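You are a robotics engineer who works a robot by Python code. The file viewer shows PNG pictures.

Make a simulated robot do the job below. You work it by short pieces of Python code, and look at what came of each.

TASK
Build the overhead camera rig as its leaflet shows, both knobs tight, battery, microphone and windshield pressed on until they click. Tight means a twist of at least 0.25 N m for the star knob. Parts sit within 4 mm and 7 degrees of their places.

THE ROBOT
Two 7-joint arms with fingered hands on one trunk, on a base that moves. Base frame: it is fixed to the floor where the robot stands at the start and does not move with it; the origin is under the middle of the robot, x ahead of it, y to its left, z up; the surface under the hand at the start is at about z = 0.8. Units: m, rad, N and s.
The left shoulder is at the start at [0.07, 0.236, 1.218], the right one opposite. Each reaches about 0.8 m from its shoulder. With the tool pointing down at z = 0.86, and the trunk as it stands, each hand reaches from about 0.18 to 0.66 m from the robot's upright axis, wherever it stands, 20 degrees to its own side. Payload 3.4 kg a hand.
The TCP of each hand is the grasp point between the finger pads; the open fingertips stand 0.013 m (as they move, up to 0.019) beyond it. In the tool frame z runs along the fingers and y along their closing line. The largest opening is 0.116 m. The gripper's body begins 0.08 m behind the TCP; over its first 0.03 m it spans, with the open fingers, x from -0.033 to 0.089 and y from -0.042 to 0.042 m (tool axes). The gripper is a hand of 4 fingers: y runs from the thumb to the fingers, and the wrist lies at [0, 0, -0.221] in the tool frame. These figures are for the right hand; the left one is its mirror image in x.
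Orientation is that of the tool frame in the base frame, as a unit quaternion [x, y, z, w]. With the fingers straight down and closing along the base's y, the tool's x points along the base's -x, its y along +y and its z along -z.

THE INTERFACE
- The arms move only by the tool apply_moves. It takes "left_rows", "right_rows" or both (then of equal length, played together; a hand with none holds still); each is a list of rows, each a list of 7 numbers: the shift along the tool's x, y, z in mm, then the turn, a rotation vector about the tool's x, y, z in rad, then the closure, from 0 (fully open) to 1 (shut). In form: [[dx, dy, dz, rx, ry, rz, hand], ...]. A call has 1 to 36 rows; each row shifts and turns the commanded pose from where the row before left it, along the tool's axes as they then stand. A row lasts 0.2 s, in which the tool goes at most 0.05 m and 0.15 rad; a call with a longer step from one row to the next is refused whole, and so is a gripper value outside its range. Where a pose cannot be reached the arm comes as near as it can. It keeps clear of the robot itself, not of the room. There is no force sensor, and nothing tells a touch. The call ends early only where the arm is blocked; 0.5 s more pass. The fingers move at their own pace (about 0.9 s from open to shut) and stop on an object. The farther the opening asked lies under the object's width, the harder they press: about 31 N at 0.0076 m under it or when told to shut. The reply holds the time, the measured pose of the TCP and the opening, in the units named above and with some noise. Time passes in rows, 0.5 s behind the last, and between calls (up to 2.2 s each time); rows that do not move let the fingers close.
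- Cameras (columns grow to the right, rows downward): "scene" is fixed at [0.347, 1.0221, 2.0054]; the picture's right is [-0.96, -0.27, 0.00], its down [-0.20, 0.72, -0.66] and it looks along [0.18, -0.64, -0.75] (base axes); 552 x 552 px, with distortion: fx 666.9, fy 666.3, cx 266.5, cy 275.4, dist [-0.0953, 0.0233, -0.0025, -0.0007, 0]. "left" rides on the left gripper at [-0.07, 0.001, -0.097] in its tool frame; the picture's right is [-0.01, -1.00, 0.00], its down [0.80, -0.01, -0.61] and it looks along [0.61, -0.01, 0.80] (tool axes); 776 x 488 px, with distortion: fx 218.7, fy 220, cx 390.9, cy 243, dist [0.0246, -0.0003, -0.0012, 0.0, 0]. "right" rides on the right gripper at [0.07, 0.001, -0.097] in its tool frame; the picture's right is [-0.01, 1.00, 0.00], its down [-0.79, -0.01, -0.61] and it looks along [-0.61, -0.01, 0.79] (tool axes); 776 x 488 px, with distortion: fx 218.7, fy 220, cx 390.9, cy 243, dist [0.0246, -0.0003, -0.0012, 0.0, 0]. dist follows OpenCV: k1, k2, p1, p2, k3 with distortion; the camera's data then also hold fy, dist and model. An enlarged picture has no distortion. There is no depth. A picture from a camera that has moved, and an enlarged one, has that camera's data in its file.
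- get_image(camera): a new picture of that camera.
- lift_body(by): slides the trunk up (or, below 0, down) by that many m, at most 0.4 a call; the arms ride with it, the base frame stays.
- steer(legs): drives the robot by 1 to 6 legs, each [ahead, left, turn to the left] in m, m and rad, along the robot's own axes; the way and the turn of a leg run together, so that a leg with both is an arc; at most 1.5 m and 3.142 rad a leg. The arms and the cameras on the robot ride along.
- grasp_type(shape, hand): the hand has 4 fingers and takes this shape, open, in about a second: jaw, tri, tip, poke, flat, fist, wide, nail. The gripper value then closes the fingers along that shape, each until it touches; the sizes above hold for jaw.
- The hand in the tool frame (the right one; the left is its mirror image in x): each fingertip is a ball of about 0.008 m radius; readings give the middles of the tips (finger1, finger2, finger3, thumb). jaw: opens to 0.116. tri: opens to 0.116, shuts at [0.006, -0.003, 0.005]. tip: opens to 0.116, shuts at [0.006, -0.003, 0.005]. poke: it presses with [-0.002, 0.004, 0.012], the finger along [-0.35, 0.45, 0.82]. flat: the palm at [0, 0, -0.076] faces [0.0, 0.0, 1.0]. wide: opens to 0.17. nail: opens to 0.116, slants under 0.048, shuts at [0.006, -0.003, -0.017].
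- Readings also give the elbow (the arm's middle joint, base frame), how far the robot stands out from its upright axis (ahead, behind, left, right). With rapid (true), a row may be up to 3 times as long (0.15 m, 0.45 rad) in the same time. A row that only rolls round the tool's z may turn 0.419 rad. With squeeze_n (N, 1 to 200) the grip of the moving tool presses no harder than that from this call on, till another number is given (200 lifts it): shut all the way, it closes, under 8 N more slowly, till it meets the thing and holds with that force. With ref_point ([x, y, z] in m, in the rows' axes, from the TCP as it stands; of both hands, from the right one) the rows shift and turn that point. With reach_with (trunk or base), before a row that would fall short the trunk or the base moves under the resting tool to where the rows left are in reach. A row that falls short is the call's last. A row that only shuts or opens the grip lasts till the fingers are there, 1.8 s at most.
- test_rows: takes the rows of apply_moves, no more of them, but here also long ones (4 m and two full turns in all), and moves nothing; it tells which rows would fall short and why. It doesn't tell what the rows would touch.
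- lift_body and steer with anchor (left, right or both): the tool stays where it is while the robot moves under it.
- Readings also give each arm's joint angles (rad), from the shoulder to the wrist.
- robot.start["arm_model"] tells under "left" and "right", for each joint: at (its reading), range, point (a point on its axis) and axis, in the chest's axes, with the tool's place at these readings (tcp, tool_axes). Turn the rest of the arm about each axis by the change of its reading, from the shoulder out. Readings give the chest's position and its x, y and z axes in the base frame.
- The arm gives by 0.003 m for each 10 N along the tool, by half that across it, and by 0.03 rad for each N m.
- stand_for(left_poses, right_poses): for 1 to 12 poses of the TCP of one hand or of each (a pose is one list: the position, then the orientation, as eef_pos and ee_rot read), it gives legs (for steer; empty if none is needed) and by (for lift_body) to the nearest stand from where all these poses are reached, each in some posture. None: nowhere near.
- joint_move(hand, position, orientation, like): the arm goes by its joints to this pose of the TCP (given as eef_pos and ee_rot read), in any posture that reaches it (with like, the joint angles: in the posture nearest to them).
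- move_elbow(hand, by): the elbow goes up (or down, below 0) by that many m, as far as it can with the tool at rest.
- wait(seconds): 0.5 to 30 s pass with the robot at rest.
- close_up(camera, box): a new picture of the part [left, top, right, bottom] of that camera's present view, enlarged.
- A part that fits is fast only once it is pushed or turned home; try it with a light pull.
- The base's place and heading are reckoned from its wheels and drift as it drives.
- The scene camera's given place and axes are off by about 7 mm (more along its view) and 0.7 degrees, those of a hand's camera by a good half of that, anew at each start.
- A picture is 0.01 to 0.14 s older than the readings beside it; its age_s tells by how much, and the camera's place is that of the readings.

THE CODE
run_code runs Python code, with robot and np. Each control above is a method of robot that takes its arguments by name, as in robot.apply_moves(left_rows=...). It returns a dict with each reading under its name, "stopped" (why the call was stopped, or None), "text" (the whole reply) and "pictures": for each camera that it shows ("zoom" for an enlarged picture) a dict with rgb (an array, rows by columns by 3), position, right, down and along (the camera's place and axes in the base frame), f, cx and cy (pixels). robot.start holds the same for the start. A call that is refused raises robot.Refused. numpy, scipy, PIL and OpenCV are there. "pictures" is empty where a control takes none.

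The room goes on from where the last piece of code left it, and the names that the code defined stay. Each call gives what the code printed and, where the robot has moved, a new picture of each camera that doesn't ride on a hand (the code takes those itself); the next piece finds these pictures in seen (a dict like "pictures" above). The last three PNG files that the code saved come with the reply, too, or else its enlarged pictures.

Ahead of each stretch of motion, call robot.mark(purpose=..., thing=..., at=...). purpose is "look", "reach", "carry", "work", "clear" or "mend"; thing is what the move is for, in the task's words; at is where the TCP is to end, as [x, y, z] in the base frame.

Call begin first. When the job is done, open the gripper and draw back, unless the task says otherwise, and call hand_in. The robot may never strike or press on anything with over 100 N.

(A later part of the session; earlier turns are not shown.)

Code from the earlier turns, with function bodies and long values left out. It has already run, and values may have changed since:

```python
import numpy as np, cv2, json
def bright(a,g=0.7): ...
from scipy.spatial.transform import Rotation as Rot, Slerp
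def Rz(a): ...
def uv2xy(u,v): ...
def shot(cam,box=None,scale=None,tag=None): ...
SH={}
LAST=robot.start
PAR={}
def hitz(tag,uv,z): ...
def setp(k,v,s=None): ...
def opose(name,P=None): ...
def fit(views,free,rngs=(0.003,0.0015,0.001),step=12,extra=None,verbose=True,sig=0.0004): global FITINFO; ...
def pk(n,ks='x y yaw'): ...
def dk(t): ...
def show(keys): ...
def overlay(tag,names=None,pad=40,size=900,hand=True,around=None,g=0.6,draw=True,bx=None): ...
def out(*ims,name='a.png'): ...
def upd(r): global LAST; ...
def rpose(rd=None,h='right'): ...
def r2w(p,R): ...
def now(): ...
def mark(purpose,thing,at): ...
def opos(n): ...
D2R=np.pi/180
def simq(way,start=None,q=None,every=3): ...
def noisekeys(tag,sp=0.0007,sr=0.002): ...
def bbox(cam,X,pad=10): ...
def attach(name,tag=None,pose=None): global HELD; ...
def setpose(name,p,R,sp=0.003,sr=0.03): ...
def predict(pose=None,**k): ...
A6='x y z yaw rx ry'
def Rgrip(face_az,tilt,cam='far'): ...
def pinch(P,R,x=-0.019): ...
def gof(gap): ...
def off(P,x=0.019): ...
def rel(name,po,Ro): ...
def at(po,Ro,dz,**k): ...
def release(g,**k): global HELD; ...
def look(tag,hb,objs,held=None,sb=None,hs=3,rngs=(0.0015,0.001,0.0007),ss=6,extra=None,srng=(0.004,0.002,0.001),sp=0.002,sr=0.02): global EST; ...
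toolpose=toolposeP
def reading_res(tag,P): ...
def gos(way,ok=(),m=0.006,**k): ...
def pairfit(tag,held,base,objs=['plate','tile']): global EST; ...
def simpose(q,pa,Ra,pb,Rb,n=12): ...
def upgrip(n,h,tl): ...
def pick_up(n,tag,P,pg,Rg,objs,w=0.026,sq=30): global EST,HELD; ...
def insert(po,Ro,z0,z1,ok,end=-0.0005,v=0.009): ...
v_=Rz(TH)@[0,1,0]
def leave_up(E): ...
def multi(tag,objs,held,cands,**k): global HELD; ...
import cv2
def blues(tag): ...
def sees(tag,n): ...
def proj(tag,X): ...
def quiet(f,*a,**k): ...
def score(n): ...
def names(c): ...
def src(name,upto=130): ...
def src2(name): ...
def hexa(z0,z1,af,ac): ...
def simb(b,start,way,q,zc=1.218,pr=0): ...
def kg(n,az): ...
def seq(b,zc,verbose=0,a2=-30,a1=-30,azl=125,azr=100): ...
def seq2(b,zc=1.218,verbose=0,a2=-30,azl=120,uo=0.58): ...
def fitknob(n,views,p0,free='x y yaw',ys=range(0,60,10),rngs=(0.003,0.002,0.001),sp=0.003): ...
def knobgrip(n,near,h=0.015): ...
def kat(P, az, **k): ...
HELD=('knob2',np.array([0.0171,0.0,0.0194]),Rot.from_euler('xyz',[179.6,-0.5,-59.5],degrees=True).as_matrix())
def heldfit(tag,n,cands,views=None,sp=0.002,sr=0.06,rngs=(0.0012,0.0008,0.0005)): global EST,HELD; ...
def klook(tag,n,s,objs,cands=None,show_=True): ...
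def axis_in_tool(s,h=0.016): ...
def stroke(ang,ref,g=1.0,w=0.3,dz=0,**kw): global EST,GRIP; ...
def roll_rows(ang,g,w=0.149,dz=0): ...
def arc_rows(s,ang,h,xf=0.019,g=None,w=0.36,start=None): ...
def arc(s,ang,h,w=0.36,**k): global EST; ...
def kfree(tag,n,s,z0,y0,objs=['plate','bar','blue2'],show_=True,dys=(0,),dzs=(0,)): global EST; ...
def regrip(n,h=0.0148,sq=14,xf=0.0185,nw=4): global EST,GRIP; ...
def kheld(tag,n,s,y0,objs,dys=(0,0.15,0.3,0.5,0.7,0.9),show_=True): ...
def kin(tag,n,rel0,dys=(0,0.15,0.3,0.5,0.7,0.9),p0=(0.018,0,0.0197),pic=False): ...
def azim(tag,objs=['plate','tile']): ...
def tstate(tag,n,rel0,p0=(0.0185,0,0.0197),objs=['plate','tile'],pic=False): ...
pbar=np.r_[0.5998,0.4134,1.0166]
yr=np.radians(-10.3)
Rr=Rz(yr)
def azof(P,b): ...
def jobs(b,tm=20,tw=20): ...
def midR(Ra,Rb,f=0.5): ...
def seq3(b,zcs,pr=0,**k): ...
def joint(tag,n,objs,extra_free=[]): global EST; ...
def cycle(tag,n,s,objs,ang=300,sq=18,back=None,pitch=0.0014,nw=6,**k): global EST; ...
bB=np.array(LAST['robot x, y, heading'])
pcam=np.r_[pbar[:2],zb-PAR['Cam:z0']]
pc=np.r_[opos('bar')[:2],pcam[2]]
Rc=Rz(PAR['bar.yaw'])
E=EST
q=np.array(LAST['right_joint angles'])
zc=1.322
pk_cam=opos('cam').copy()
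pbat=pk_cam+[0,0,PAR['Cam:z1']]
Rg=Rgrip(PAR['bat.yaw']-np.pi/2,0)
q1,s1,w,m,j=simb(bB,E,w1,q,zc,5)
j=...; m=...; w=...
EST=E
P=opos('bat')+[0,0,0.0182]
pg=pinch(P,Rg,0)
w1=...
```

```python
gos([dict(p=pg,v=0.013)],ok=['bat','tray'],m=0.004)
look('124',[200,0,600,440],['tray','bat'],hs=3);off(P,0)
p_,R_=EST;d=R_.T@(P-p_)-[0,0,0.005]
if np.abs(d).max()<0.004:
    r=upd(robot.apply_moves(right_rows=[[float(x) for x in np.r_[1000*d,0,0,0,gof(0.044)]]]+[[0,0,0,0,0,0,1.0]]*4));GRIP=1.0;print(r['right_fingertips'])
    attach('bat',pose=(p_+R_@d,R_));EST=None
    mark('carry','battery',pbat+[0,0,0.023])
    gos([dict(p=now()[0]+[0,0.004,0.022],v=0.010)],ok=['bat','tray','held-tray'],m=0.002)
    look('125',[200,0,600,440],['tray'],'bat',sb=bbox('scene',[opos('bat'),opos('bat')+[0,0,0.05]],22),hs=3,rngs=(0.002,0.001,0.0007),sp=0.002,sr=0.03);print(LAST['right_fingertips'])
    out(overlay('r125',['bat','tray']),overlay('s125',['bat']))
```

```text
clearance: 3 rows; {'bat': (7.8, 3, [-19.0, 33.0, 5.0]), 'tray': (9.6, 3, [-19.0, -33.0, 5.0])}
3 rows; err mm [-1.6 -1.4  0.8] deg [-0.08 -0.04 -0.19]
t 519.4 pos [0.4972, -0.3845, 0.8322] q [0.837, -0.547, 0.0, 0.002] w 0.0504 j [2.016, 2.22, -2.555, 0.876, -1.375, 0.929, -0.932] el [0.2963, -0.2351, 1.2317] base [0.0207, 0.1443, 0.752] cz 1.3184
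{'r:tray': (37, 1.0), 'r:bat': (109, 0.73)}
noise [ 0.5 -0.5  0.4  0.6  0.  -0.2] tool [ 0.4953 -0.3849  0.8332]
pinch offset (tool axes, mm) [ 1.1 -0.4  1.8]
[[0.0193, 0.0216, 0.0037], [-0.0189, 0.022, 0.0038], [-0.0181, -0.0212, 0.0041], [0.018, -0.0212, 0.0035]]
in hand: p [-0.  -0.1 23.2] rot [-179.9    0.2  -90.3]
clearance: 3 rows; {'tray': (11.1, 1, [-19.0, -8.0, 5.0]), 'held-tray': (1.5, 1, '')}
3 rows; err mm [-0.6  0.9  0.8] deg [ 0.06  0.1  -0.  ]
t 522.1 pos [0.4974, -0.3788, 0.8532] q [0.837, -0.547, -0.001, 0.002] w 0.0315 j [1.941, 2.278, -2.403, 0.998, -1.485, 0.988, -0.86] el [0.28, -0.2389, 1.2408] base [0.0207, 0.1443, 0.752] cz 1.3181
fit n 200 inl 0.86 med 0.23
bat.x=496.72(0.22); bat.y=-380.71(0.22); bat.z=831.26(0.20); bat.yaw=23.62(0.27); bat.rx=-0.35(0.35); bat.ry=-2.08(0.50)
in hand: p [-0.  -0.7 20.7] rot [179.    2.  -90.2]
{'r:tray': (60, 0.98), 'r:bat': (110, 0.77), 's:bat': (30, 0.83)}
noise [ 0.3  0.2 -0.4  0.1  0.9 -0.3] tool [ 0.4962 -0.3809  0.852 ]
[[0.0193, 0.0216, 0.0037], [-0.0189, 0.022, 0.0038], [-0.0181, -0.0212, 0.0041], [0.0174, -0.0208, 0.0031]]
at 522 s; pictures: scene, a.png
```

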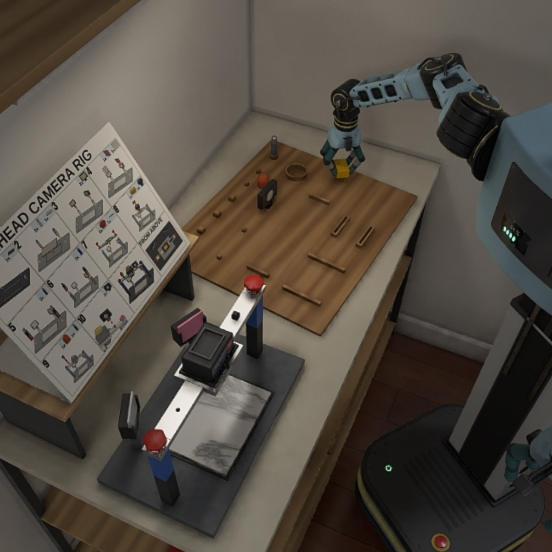

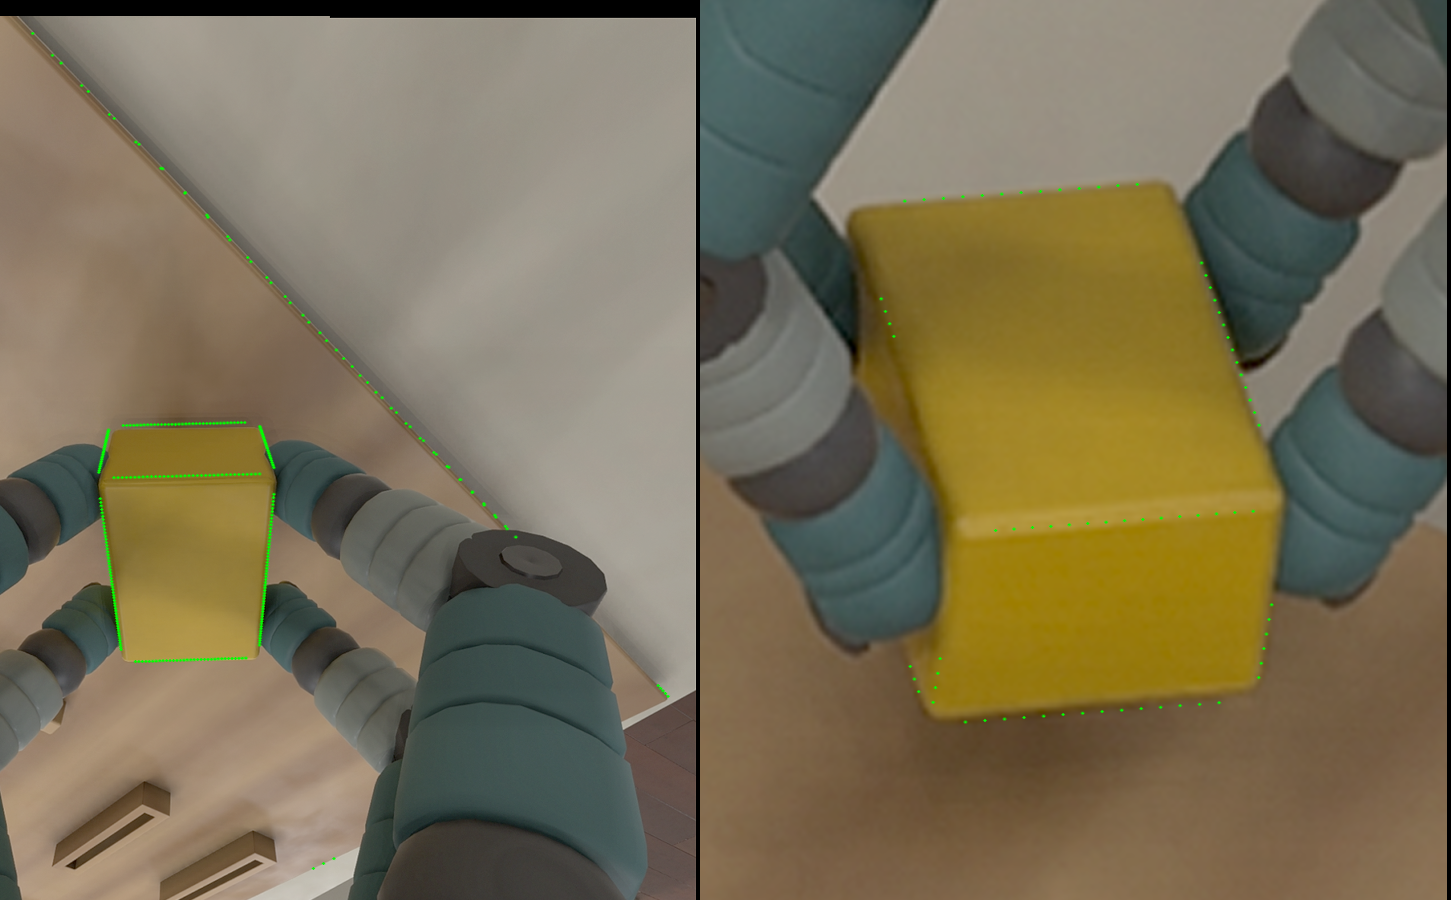

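```python
for k in dk('Bat'): setp(k,PAR[k],0.001)
predict(toolpose('r125'),sp=0.002,sr=0.02)
fit({'r125':['bat'],'s125':['bat']},pk('bat',A6)+dk('Bat'),rngs=(0.0012,0.0008,0.0005),step=6);show(dk('Bat'));print(FITINFO['blocks']);attach('bat','r125')
a1=overlay('r125',['bat'],size=600)
Rk,pq=opose('cam');pbat=np.r_[0.6003,0.4139,0.9847+PAR['Cam:z1']];Rbat=Rz(np.radians(-10.08));print(pbat)
po=opos('bat');yb_=PAR['bat.yaw']
way=[at(np.r_[po[:2]+[0.005,0.02],0.865],Rz(yb_),0,v=0.025,r=0.02),at(np.r_[uv2xy(0.57,-0.05),0.98],Rz(yb_-0.15),0,v=0.045,r=0.08),at(np.r_[uv2xy(0.53,0.27),1.105],Rz(yb_-0.42),0,v=0.045,r=0.08),at(pbat-0.035*v_,Rbat,0.032,v=0.04,r=0.02),at(pbat,Rbat,0.013,v=0.018)]
simq(way,every=6)
gos(way,m=0.004)
look('126',[200,0,600,440],['plate','bar','cam'],'bat',sb=bbox('scene',[pbat,pbat+[0,0,0.06]],42),hs=3,srng=(0.005,0.003,0.002,0.001))
def batfit(tag):
    global EST
    setpose('cam',np.r_[opos('cam')[:2],0.9847],Rz(PAR['cam.yaw']),sp=0.0007,sr=0.006)
    joint(tag,'bat',['plate','bar','cam'],pk('cam','x y yaw'))
    fit({'r'+tag:['plate','bar','cam','bat'],'s'+tag:['bar','cam','bat']},noisekeys('r'+tag)+pk('bat',A6)+pk('bar','x y yaw')+pk('cam','x y yaw'),extra=lambda P:reading_res('r'+tag,P)*0.5,rngs=(0.001,0.0005),step=8)
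    print({k[0][0]+':'+k[1]:v for k,v in FITINFO['blocks'].items()});attach('bat','r'+tag);EST=toolpose('r'+tag)
    pb_=np.r_[opos('cam')[:2],pbat[2]];Rb_=Rz(PAR['cam.yaw']);rel('bat',pb_,Rb_);return pb_,Rb_
pb_,Rb_=batfit('126')
out(a1,overlay('r126',['bat','cam']),overlay('s126',['bat','cam']))
```

```text
fit n 279 inl 0.94 med 0.2
Bat:h=23.71(0.23); Bat:sx=33.20(0.11); Bat:sy=49.06(0.17)
{('r125', 'bat'): (218, 0.92), ('s125', 'bat'): (61, 0.98)}
in hand: p [-0.1 -0.7 19.4] rot [178.2   2.1 -90. ]
[0.6003 0.4139 1.0757]
6 [ 0.535 -0.222  0.96 ] [ 1.53  2.28 -1.98  1.73 -1.59  1.17 -0.11] el [ 0.27 -0.26  1.31] 0.0
12 [0.561 0.018 1.065] [ 1.56  1.88 -1.67  2.1  -1.57  1.48  0.85] el [ 0.38 -0.22  1.32] 0.0
18 [0.58  0.261 1.126] [ 1.64  1.05 -1.57  1.68 -1.49  1.6   1.47] el [ 0.5  -0.04  1.33] 0.0
24 [0.6   0.413 1.108] [ 1.6   0.44 -1.59  0.94 -1.51  1.56  1.43] el [0.49 0.13 1.33] 0.0
clearance: 24 rows; {'held-cam': (12.8, 24, ''), 'cam': (17.9, 24, [19.0, -8.0, 5.0])}
drift fix [ 0.4 -1.4  0.1]
24 rows; err mm [-0.1  0.6  0.1] deg [-0.17 -0.2  -0.08]
t 527.6 pos [0.5993, 0.4169, 1.1082] q [-0.643, 0.765, 0.022, 0.001] w 0.0311 j [1.614, 0.464, -1.62, 0.991, -1.485, 1.538, 1.454] el [0.4895, 0.12, 1.3299] base [0.0207, 0.1443, 0.752] cz 1.3189
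fit n 721 inl 0.92 med 0.32
bat.x=600.19(0.18); bat.y=414.35(0.19); bat.z=1087.51(0.20); bat.yaw=-10.33(0.29); bat.rx=-0.12(0.38); bat.ry=0.19(0.53)
in hand: p [-0.3 -0.4 21.1] rot [178.1   1.9 -89.8]
{'r:plate': (139, 0.94), 'r:bar': (254, 0.97), 'r:cam': (187, 0.94), 'r:bat': (107, 0.77), 's:bat': (34, 0.53)}
noise [ 1.7  1.5 -0.7  1.1 -1.5  0.1] tool [0.6004 0.4134 1.1086]
fit n 1385 inl 0.91 med 0.31
{'r:plate': (167, 0.94), 'r:bar': (367, 0.97), 'r:cam': (285, 0.94), 'r:bat': (162, 0.78), 's:bar': (351, 0.89), 's:bat': (53, 0.55)}
in hand: p [-0.4 -0.1 22.2] rot [177.4   0.6 -90.6]
fit n 1608 inl 0.91 med 0.34
{'r:plate': (167, 0.94), 'r:bar': (369, 0.97), 'r:cam': (286, 0.94), 'r:bat': (162, 0.78), 's:bar': (351, 0.89), 's:cam': (220, 0.9), 's:bat': (53, 0.58)}
in hand: p [-0.6 -0.  22.2] rot [177.7   0.2 -90.8]
bat vs place: mm [-0.29  0.73 10.73] deg [-0.28  1.85  1.03]
at 528 s; pictures: scene
```

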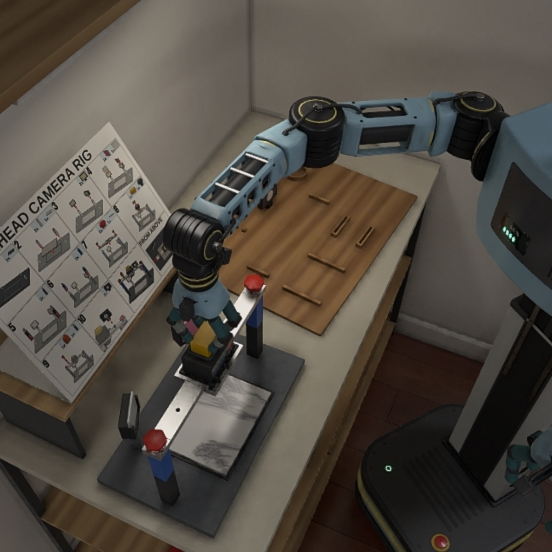

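```python
out(overlay('r126',['bat','cam'],size=850),overlay('s126',['bat','cam'],size=850),name='g.png')
```

```text
at 528 s; pictures: g.png
```

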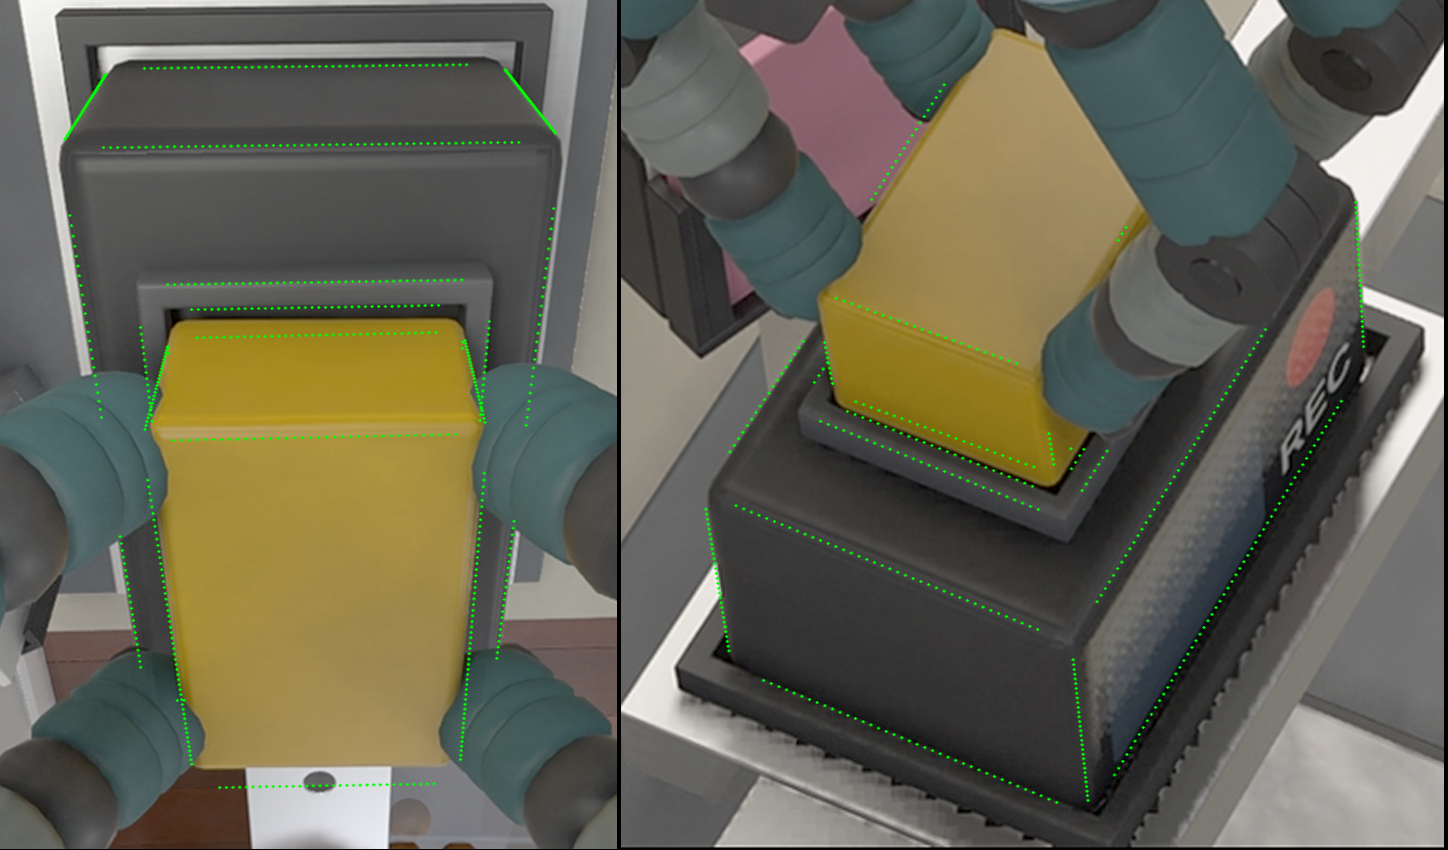

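```python
HELD=('bat',np.array([0,0,0.0245]),Rot.from_euler('xyz',[180,0,-90],degrees=True).as_matrix())
heldfit('126','bat',[([dx,0,dz],[0,0,0]) for dx in (-0.001,0,0.001) for dz in (-0.0015,0,0.0015,0.003)],sr=0.04)
pb_,Rb_=batfit('126');print(LAST['right_fingertips'])
out(overlay('r126',['bat','cam'],size=850),overlay('s126',['bat','cam'],size=850),name='g.png')
```

```text
0.937 [-0.3 -0.  25.6] [178.7  -0.6 -90.6] axis [-1.3 -0.6]
0.917 [-0.4 -0.  25. ] [177.7  -0.5 -90.9] axis [-2.3 -0.4]
0.893 [ 1.  -0.3 23.8] [177.7   0.5 -89.2] axis [-2.3  0.4]
0.867 [ 0.2 -0.1 24.6] [178.6  -0.1 -90.1] axis [-1.4 -0.1]
fit n 1429 inl 0.94 med 0.34
{'r:plate': (167, 0.94), 'r:bar': (379, 0.97), 'r:cam': (317, 0.89), 'r:bat': (162, 0.99), 's:bar': (351, 0.89), 's:bat': (53, 0.98)}
in hand: p [-0.3 -0.1 25.4] rot [178.6  -0.7 -90.6]
fit n 1650 inl 0.93 med 0.36
{'r:plate': (167, 0.94), 'r:bar': (379, 0.97), 'r:cam': (317, 0.89), 'r:bat': (162, 0.96), 's:bar': (350, 0.89), 's:cam': (220, 0.92), 's:bat': (55, 1.0)}
in hand: p [-0.2 -0.  25.4] rot [178.6  -0.8 -90.6]
bat vs place: mm [-0.41  0.57  7.41] deg [0.81 2.64 0.93]
[[0.0193, 0.0216, 0.0037], [-0.0189, 0.022, 0.0038], [-0.0181, -0.0212, 0.0041], [0.0174, -0.0208, 0.0031]]
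at 528 s; pictures: g.png
```

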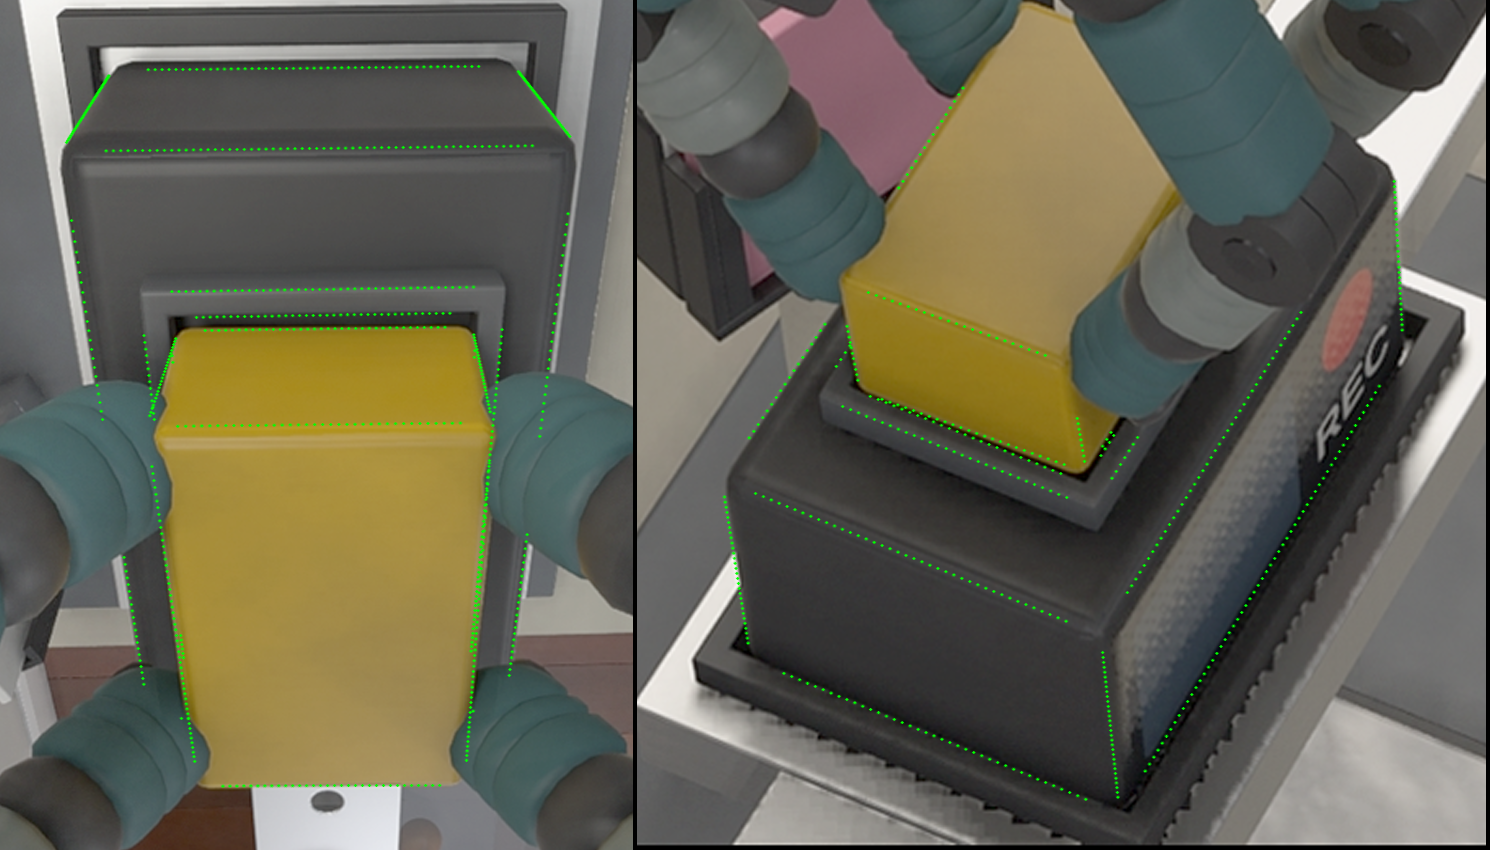

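```python
gos([at(pb_,Rb_,0.0082,v=0.003,r=0),at(pb_,Rb_,0.001,v=0.003)],ok=['held-cam','cam'],m=0.004)
look('127',[200,0,600,440],['plate','bar','cam'],sb=bbox('scene',[pbat,pbat+[0,0,0.06]],42),hs=3,srng=(0.003,0.002,0.001))
heldfit('127','bat',[([dx,0,dz],[0,0,0]) for dx in (-0.001,0.001) for dz in (-0.0045,-0.003,-0.0015,0,0.0015)],sr=0.04)
pb_,Rb_=batfit('127');print(LAST['right_fingertips'])
out(overlay('r127',['bat','cam'],size=850),overlay('s127',['bat','cam'],size=850),name='g.png')
```

```text
clearance: 4 rows; {'cam': (12.3, 4, [19.0, 8.0, 5.0]), 'held-cam': (1.0, 4, '')}
4 rows; err mm [ 0.4 -0.4  2.7] deg [ 0.17 -0.11 -0.1 ]
t 528.7 pos [0.5991, 0.4164, 1.1047] q [-0.637, 0.771, 0.003, 0.015] w 0.0313 j [1.62, 0.469, -1.641, 1.038, -1.524, 1.522, 1.511] el [0.4902, 0.1202, 1.3321] base [0.0207, 0.1443, 0.752] cz 1.3189
{'r:plate': (134, 0.95), 'r:bar': (266, 0.97), 'r:cam': (203, 0.89)}
noise [-0.5  0.5  1.   0.3  0.4 -0.1] tool [0.5992 0.4138 1.1043]
0.94 [-0.5 -0.2 25.3] [177.3  -0.8 -91. ] axis [-2.7 -0.7]
0.932 [ 0.3 -0.5 24.2] [178.6   0.3 -90.4] axis [-1.4  0.3]
0.924 [ 0.4 -0.5 23.7] [177.4   0.7 -90.1] axis [-2.6  0.7]
0.924 [ 0.3 -0.5 24.2] [178.6   0.3 -90.4] axis [-1.4  0.3]
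fit n 1420 inl 0.94 med 0.31
{'r:plate': (165, 0.95), 'r:bar': (387, 0.97), 'r:cam': (315, 0.92), 'r:bat': (162, 0.96), 's:bar': (337, 0.88), 's:bat': (54, 0.93)}
in hand: p [-0.4 -0.1 25.2] rot [177.4  -0.9 -91. ]
fit n 1642 inl 0.93 med 0.36
{'r:plate': (165, 0.99), 'r:bar': (387, 0.97), 'r:cam': (318, 0.87), 'r:bat': (162, 0.93), 's:bar': (336, 0.89), 's:cam': (220, 0.92), 's:bat': (54, 0.94)}
in hand: p [-0.4 -0.1 25.1] rot [177.3  -1.  -91. ]
bat vs place: mm [-0.17  0.23  3.33] deg [-1.22  0.42  0.39]
[[0.0193, 0.0216, 0.0037], [-0.0196, 0.0208, 0.0047], [-0.0181, -0.0212, 0.0041], [0.0174, -0.0208, 0.0031]]
at 529 s; pictures: scene, g.png
```

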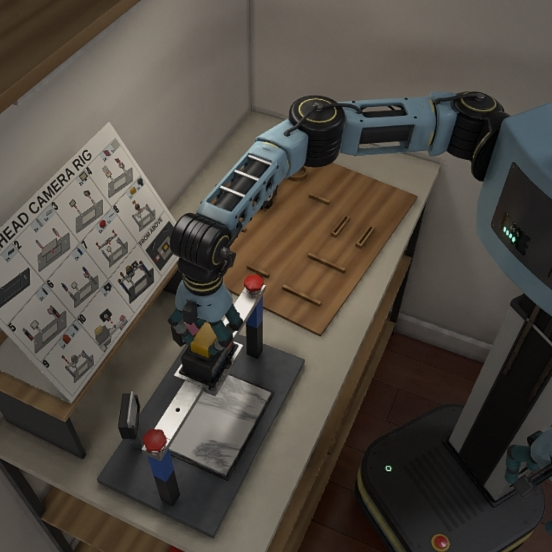

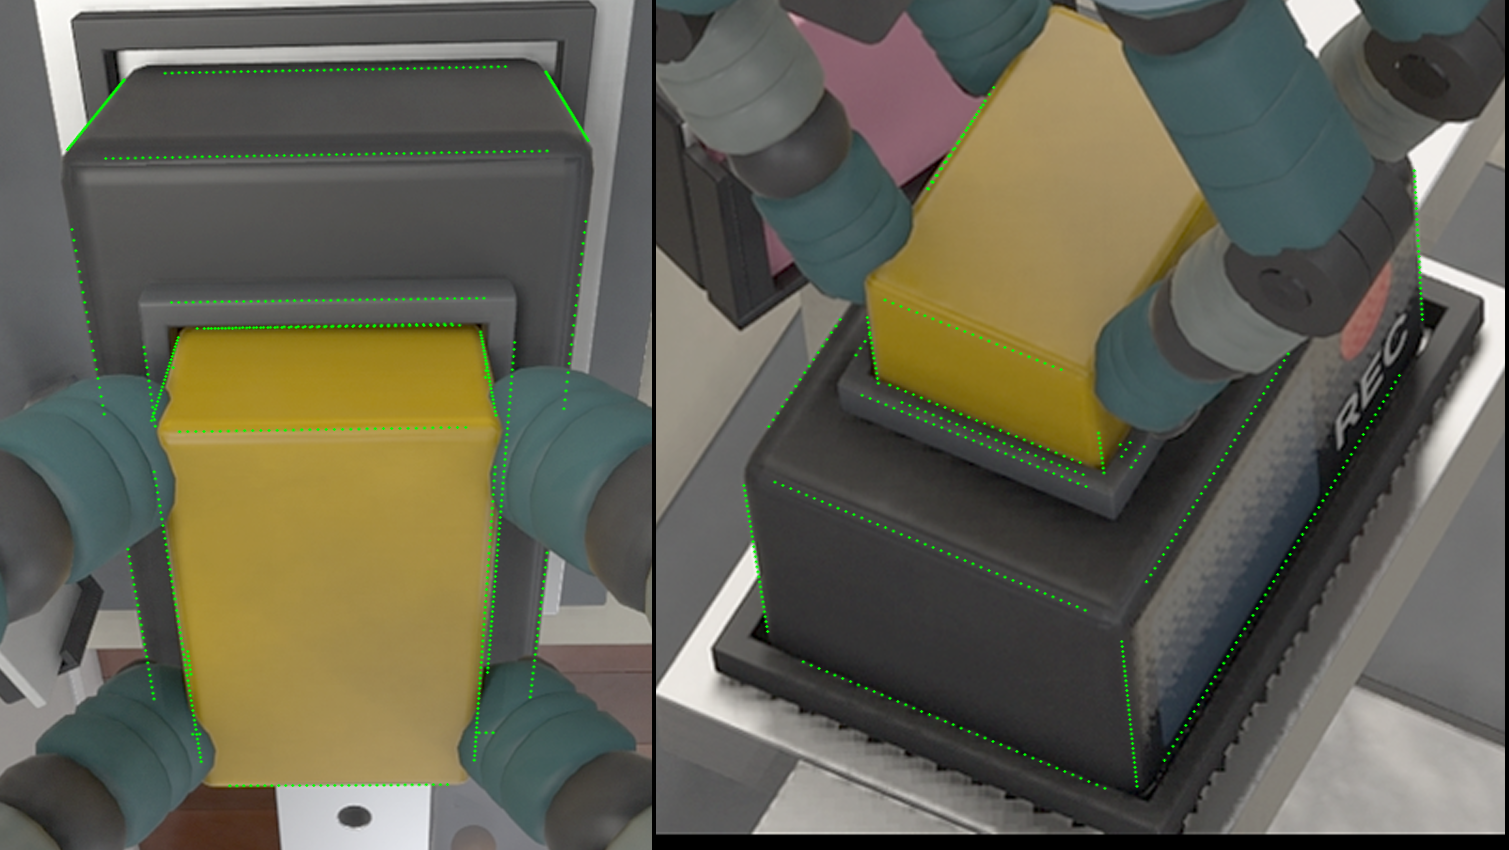

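```python
def push(dz,n=3,hold=0,g=None,**kw):
    """move the commanded pose straight down (dz>0) or up"""
    global EST
    p0,R=r2w(*rpose());d=R.T@[0,0,-dz/n]*1000;g=GRIP if g is None else g
    r=upd(robot.apply_moves(right_rows=[[float(x) for x in np.r_[d,0,0,0,g]]]*n+[[0,0,0,0,0,0,g]]*hold,**kw));EST=None
    print('asked',round(dz*1000,1),'went down',round((p0[2]-r2w(*rpose())[0][2])*1000,1),'t',r.get('time'),r['right_fingertips']);return r
mark('work','battery',pbat+[0,0,0.024])
push(0.006,3)
def batlook(tag,dzs=(-0.0045,-0.003,-0.0015,0,0.0015),name='g.png'):
    quiet(look,tag,[200,0,600,440],['plate','bar','cam'],sb=bbox('scene',[pbat,pbat+[0,0,0.06]],42),hs=3,srng=(0.003,0.002,0.001))
    quiet(heldfit,tag,'bat',[([dx,0,dz],[0,0,0]) for dx in (-0.0007,0.0007) for dz in dzs],sr=0.03)
    r=batfit(tag);print('tool',EST[0]);out(overlay('r'+tag,['bat','cam'],size=850),overlay('s'+tag,['bat','cam'],size=850),name=name);return r
pb_,Rb_=batlook('128')
```

```text
asked 6.0 went down 2.4 t None [[0.0193, 0.0212, 0.0043], [-0.0196, 0.0208, 0.0047], [-0.0181, -0.0212, 0.0041], [0.0182, -0.0213, 0.0041]]
fit n 1390 inl 0.94 med 0.32
{'r:plate': (165, 0.99), 'r:bar': (388, 0.98), 'r:cam': (309, 0.91), 'r:bat': (162, 0.93), 's:bar': (315, 0.88), 's:bat': (51, 1.0)}
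in hand: p [-0.9 -0.  24.5] rot [178.6  -1.6 -90.8]
fit n 1592 inl 0.92 med 0.33
{'r:plate': (166, 0.99), 'r:bar': (389, 0.97), 'r:cam': (308, 0.9), 'r:bat': (162, 0.81), 's:bar': (314, 0.88), 's:cam': (202, 0.89), 's:bat': (51, 1.0)}
in hand: p [-0.9  0.  24.2] rot [178.9  -1.7 -90.8]
bat vs place: mm [-0.22  0.55  2.96] deg [0.84 0.84 0.16]
tool [0.5989 0.4134 1.1028]
at 530 s; pictures: scene, g.png
```

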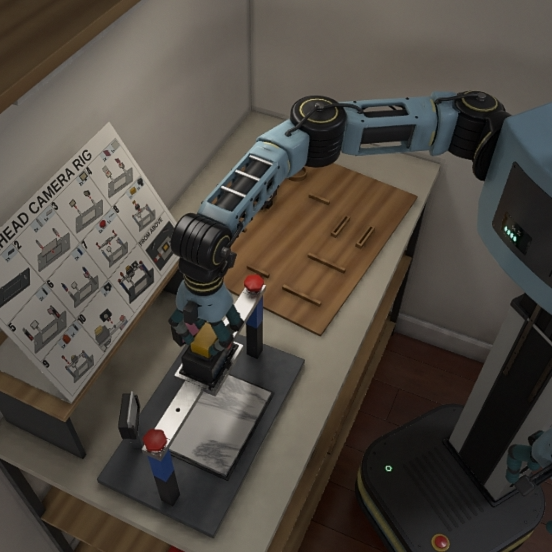

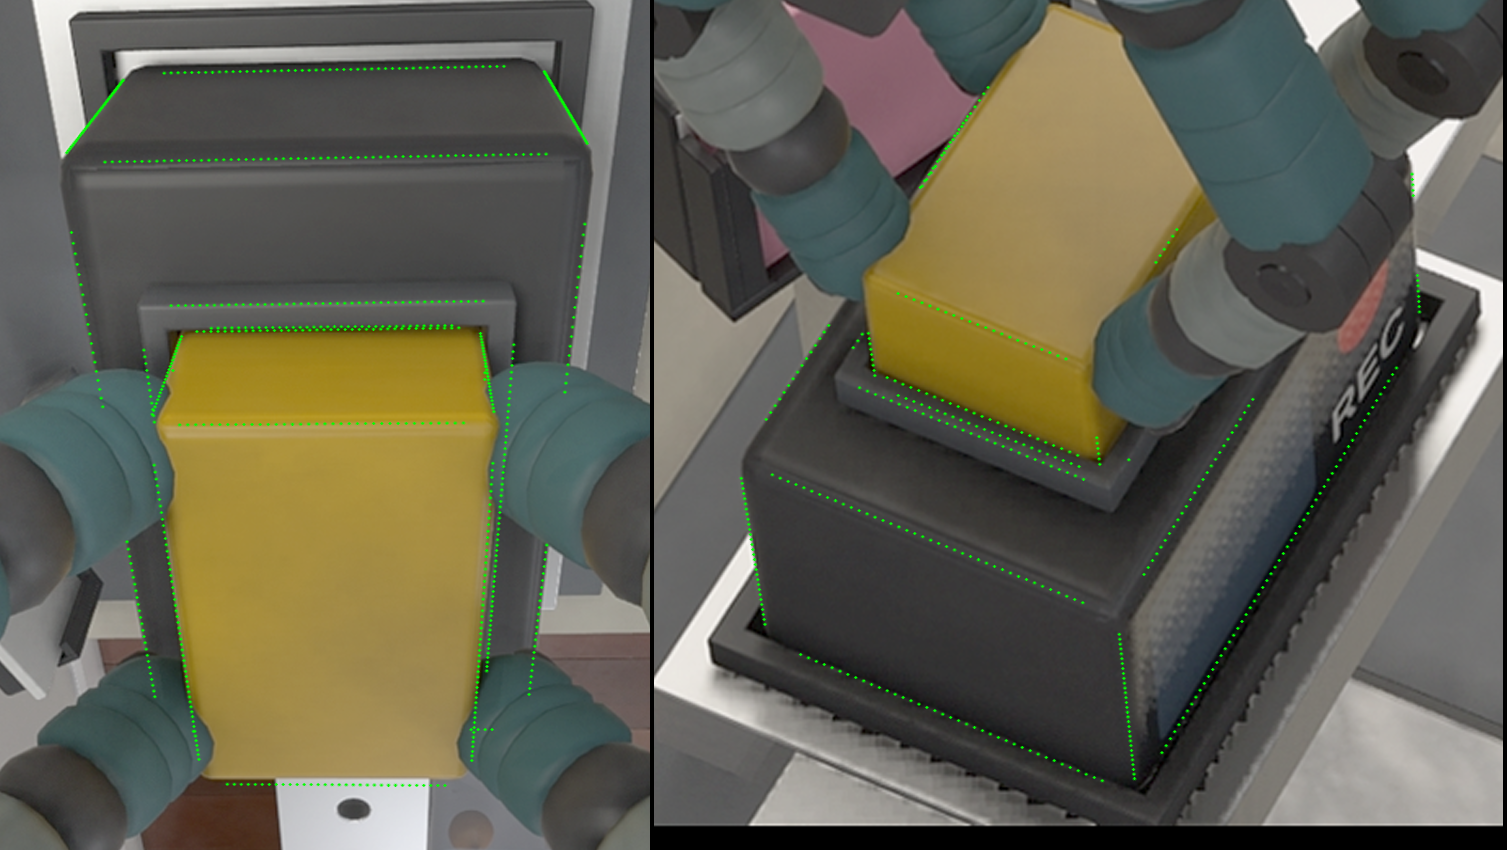

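```python
top=np.array([635,563])/1.5+[300,1000];fl=np.array([581,531])/1.5+[300,1000]
Xt=hitz('r69b',top,0.8082+PAR['Cam:z1']+PAR['Cam:rh']);Xt=np.array(Xt).reshape(-1)[:3]
zs=np.arange(0,0.012,0.0001);d=[np.linalg.norm(proj('r69b',Xt-[0,0,z])[0]-fl) for z in zs];print('pocket depth',zs[np.argmin(d)],min(d),'rh',PAR['Cam:rh'])
# battery top edges only: height over the rim, in the last three looks
for tg in ('126','127','128'):
    V_=SH['s'+tg];print(tg,V_['rgb'].shape)
c=lambda t,bx:cv2.resize(SH[t]['rgb'][bx[1]:bx[3],bx[0]:bx[2]],None,fx=3,fy=3,interpolation=cv2.INTER_CUBIC)
uv=proj('s128',pbat+0.025*v_)[0].astype(int);bx=[uv[0]-100,uv[1]-120,uv[0]+100,uv[1]+80]
out(*[bright(c('s'+t,bx),0.6) for t in ('126','127','128')],name='g.png')
```

```text
pocket depth 0.005200000000000001 1.2874453393516074 rh 0.00693469379374452
126 (630, 522, 3)
127 (630, 522, 3)
128 (630, 522, 3)
at 530 s; pictures: g.png
```

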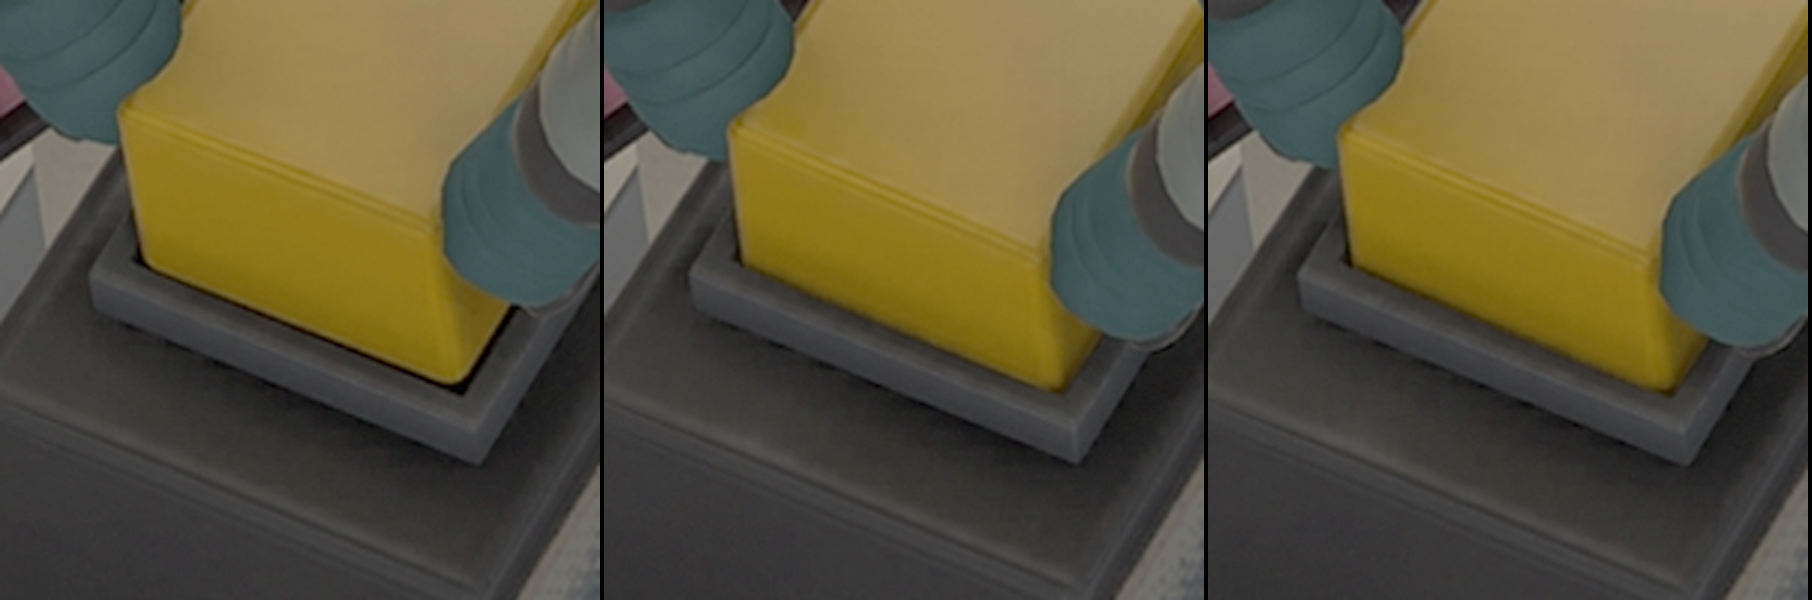

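```python
push(0.005,3)
pb_,Rb_=batlook('129',dzs=(-0.003,-0.002,-0.001,0))
```

```text
asked 5.0 went down 0.5 t None [[0.0193, 0.0212, 0.0043], [-0.0189, 0.0207, 0.004], [-0.019, -0.0214, 0.003], [0.0179, -0.0209, 0.0024]]
fit n 1389 inl 0.92 med 0.33
{'r:plate': (166, 0.93), 'r:bar': (386, 0.97), 'r:cam': (310, 0.9), 'r:bat': (162, 0.88), 's:bar': (312, 0.88), 's:bat': (53, 1.0)}
in hand: p [-1.2  0.1 22.7] rot [177.8  -1.4 -90.8]
fit n 1586 inl 0.92 med 0.35
{'r:plate': (166, 0.93), 'r:bar': (386, 0.97), 'r:cam': (309, 0.9), 'r:bat': (162, 0.85), 's:bar': (312, 0.88), 's:cam': (199, 0.89), 's:bat': (52, 1.0)}
in hand: p [-1.1  0.2 22.7] rot [177.8  -1.4 -90.8]
bat vs place: mm [-0.35  0.76  3.97] deg [-0.11  0.64  0.16]
tool [0.5987 0.4134 1.1023]
at 531 s; pictures: scene, g.png
```

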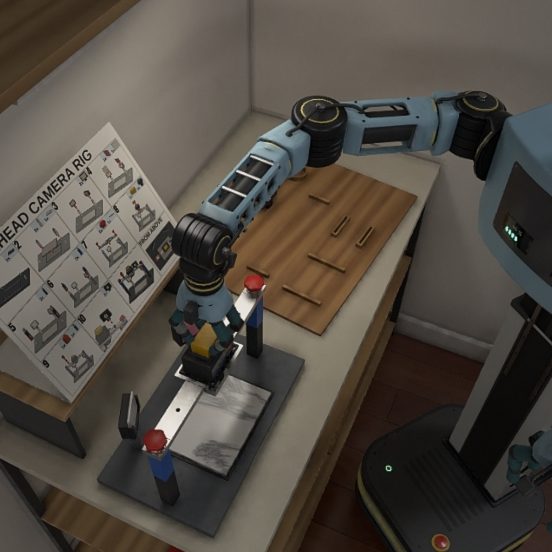

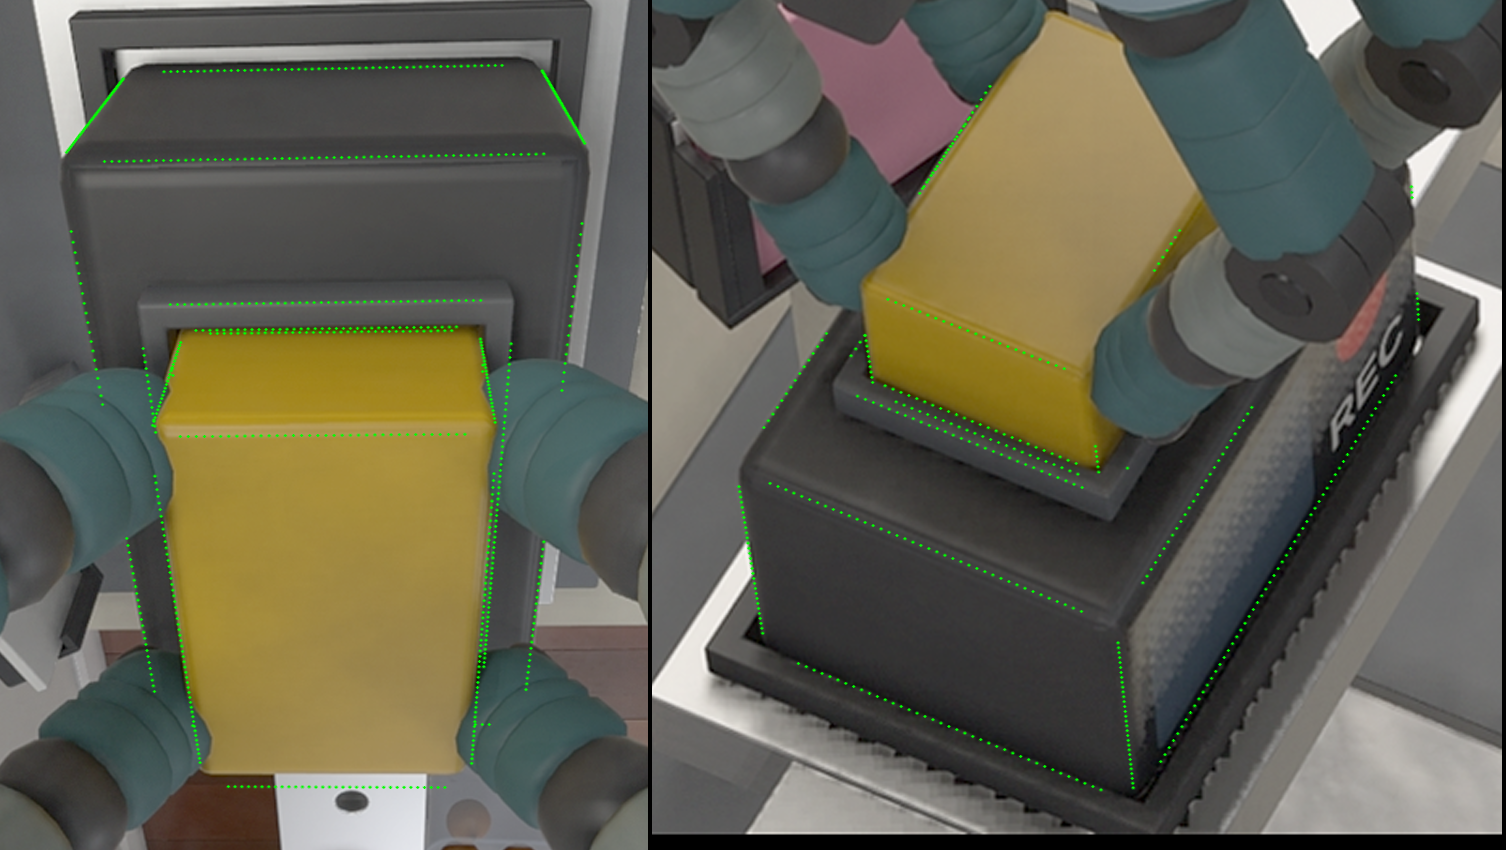

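```python
push(-0.0155,4)
shot('right',[200,0,600,440],3,'r130');shot('scene',bbox('scene',[pbat,pbat+[0,0,0.06]],42),6,'s130')
uv=proj('s129',pbat+0.025*v_)[0].astype(int);bx=[uv[0]-130,uv[1]-130,uv[0]+150,uv[1]+190]
c2=lambda t,bx,k=2.6:bright(cv2.resize(SH[t]['rgb'][max(0,bx[1]):bx[3],max(0,bx[0]):bx[2]],None,fx=k,fy=k,interpolation=cv2.INTER_CUBIC),0.6)
out(c2('s129',bx),c2('s130',bx),name='g.png')
out(c2('r129',[400,200,760,800],1.4),c2('r130',[400,200,760,800],1.4),name='h.png')
```

```text
asked -15.5 went down -3.3 t None [[0.0193, 0.0212, 0.0043], [-0.0191, 0.0206, 0.0038], [-0.019, -0.0207, 0.0041], [0.0179, -0.0209, 0.0024]]
at 532 s; pictures: scene, g.png, h.png
```

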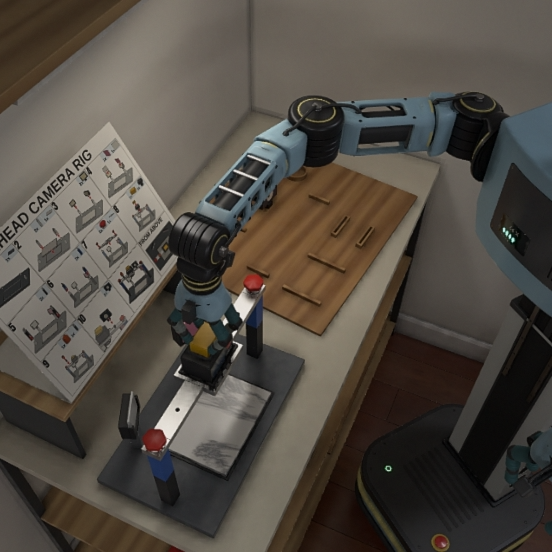

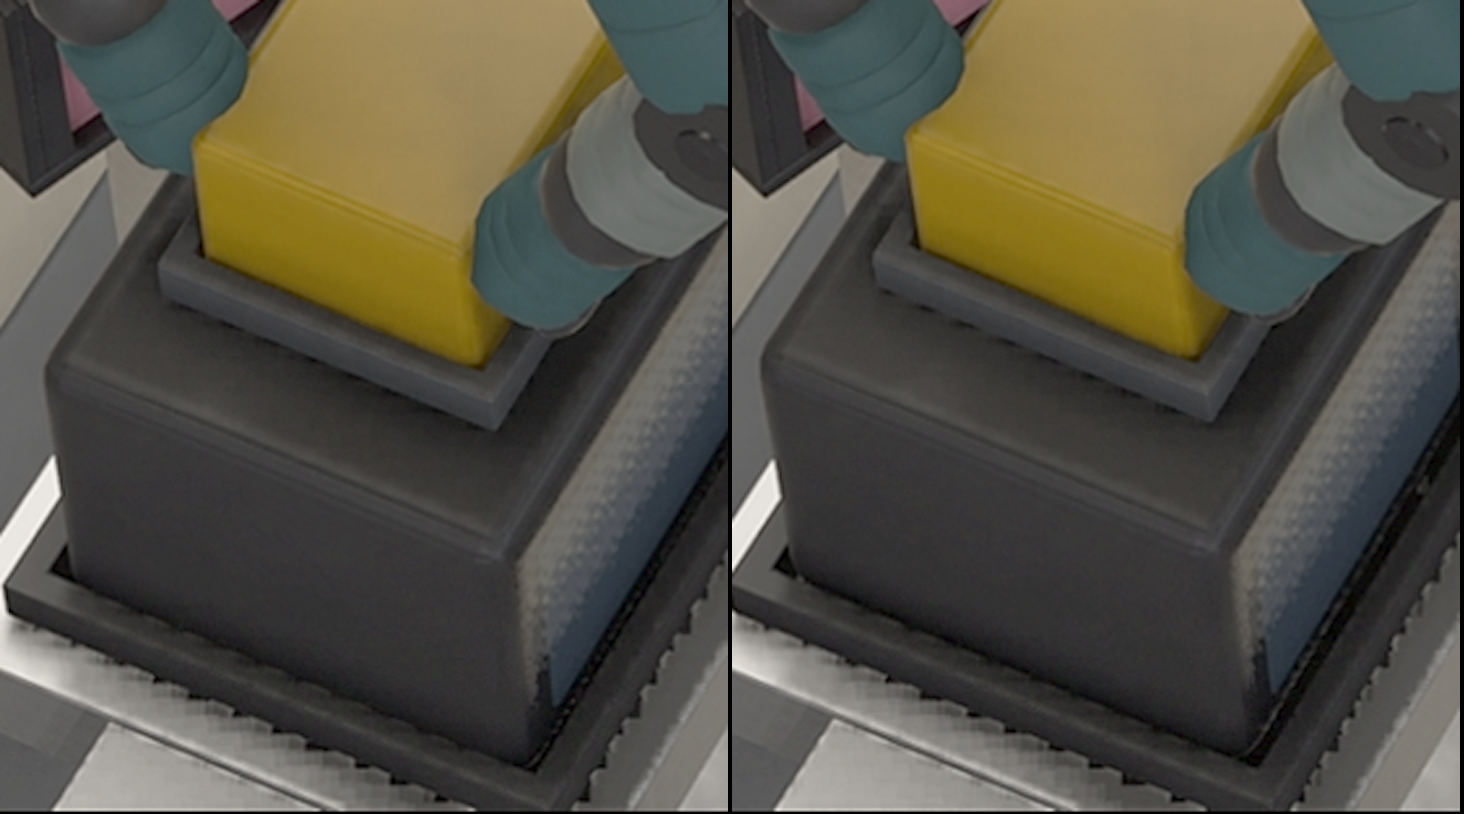

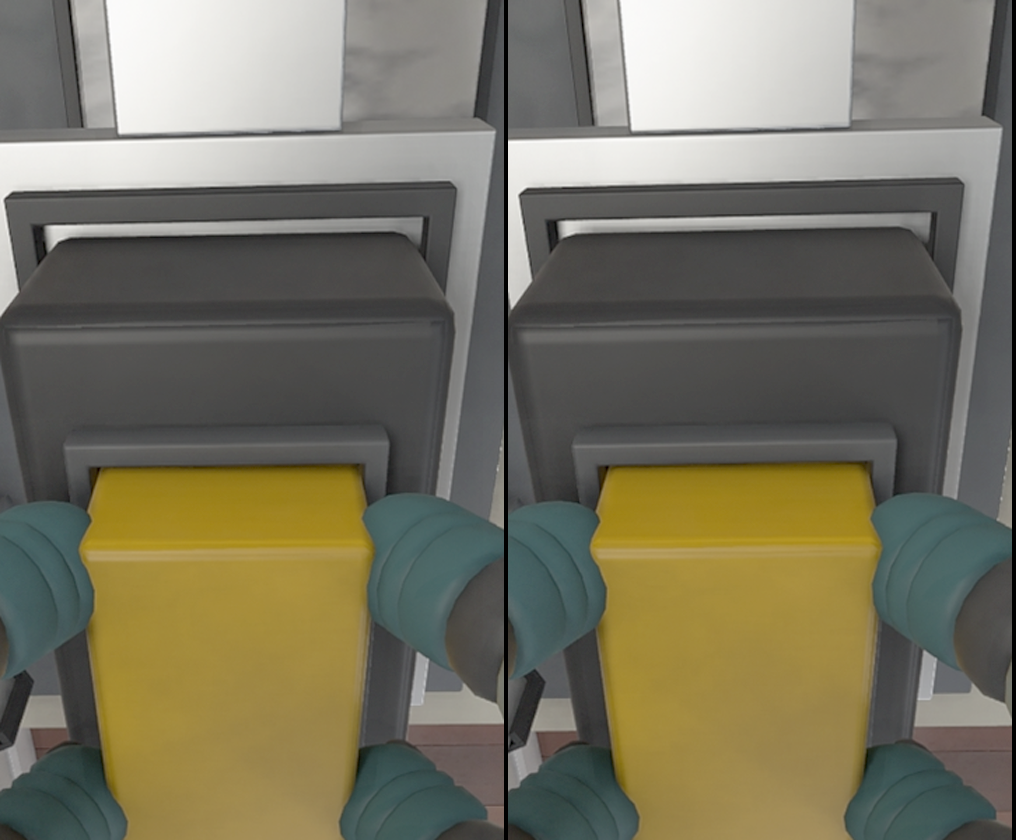

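```python
push(-0.003,2)
shot('right',[200,0,600,440],3,'r131');shot('scene',bbox('scene',[pbat,pbat+[0,0,0.06]],42),6,'s131')
out(c2('s129',bx),c2('s131',bx),name='g.png')
setpose('cam',np.r_[opos('cam')[:2],0.988],Rz(PAR['cam.yaw']),sp=0.002,sr=0.02);setpose('bar',pbar,Rr,sp=0.001,sr=0.004)
fr=noisekeys('r131',0.001)
fit({'r131':['plate','bar']},fr,extra=lambda P:reading_res('r131',P)*0.5,rngs=(0.003,0.002,0.001))
fit({'r131':['plate','bar','cam'],'s131':['bar','cam']},fr+pk('cam',A6)+pk('bar','x y yaw'),extra=lambda P:reading_res('r131',P)*0.5,rngs=(0.002,0.001,0.0006));show(pk('cam',A6));print(FITINFO['blocks']);EST=toolpose('r131');print(EST[0])
```

```text
asked -3.0 went down -2.6 t None [[0.0193, 0.0212, 0.0043], [-0.0191, 0.0206, 0.0038], [-0.019, -0.0207, 0.0041], [0.0179, -0.0209, 0.0024]]
fit n 408 inl 0.96 med 0.37
fit n 999 inl 0.89 med 0.32
cam.x=600.31(0.28); cam.y=412.69(0.22); cam.z=986.89(0.17); cam.yaw=-10.32(0.12); cam.rx=-0.42(0.13); cam.ry=-0.15(0.20)
{('r131', 'plate'): (136, 0.98), ('r131', 'bar'): (269, 0.96), ('r131', 'cam'): (227, 0.76), ('s131', 'bar'): (230, 0.88), ('s131', 'cam'): (137, 0.86)}
[0.6002 0.4134 1.1088]
at 533 s; pictures: scene, g.png
```

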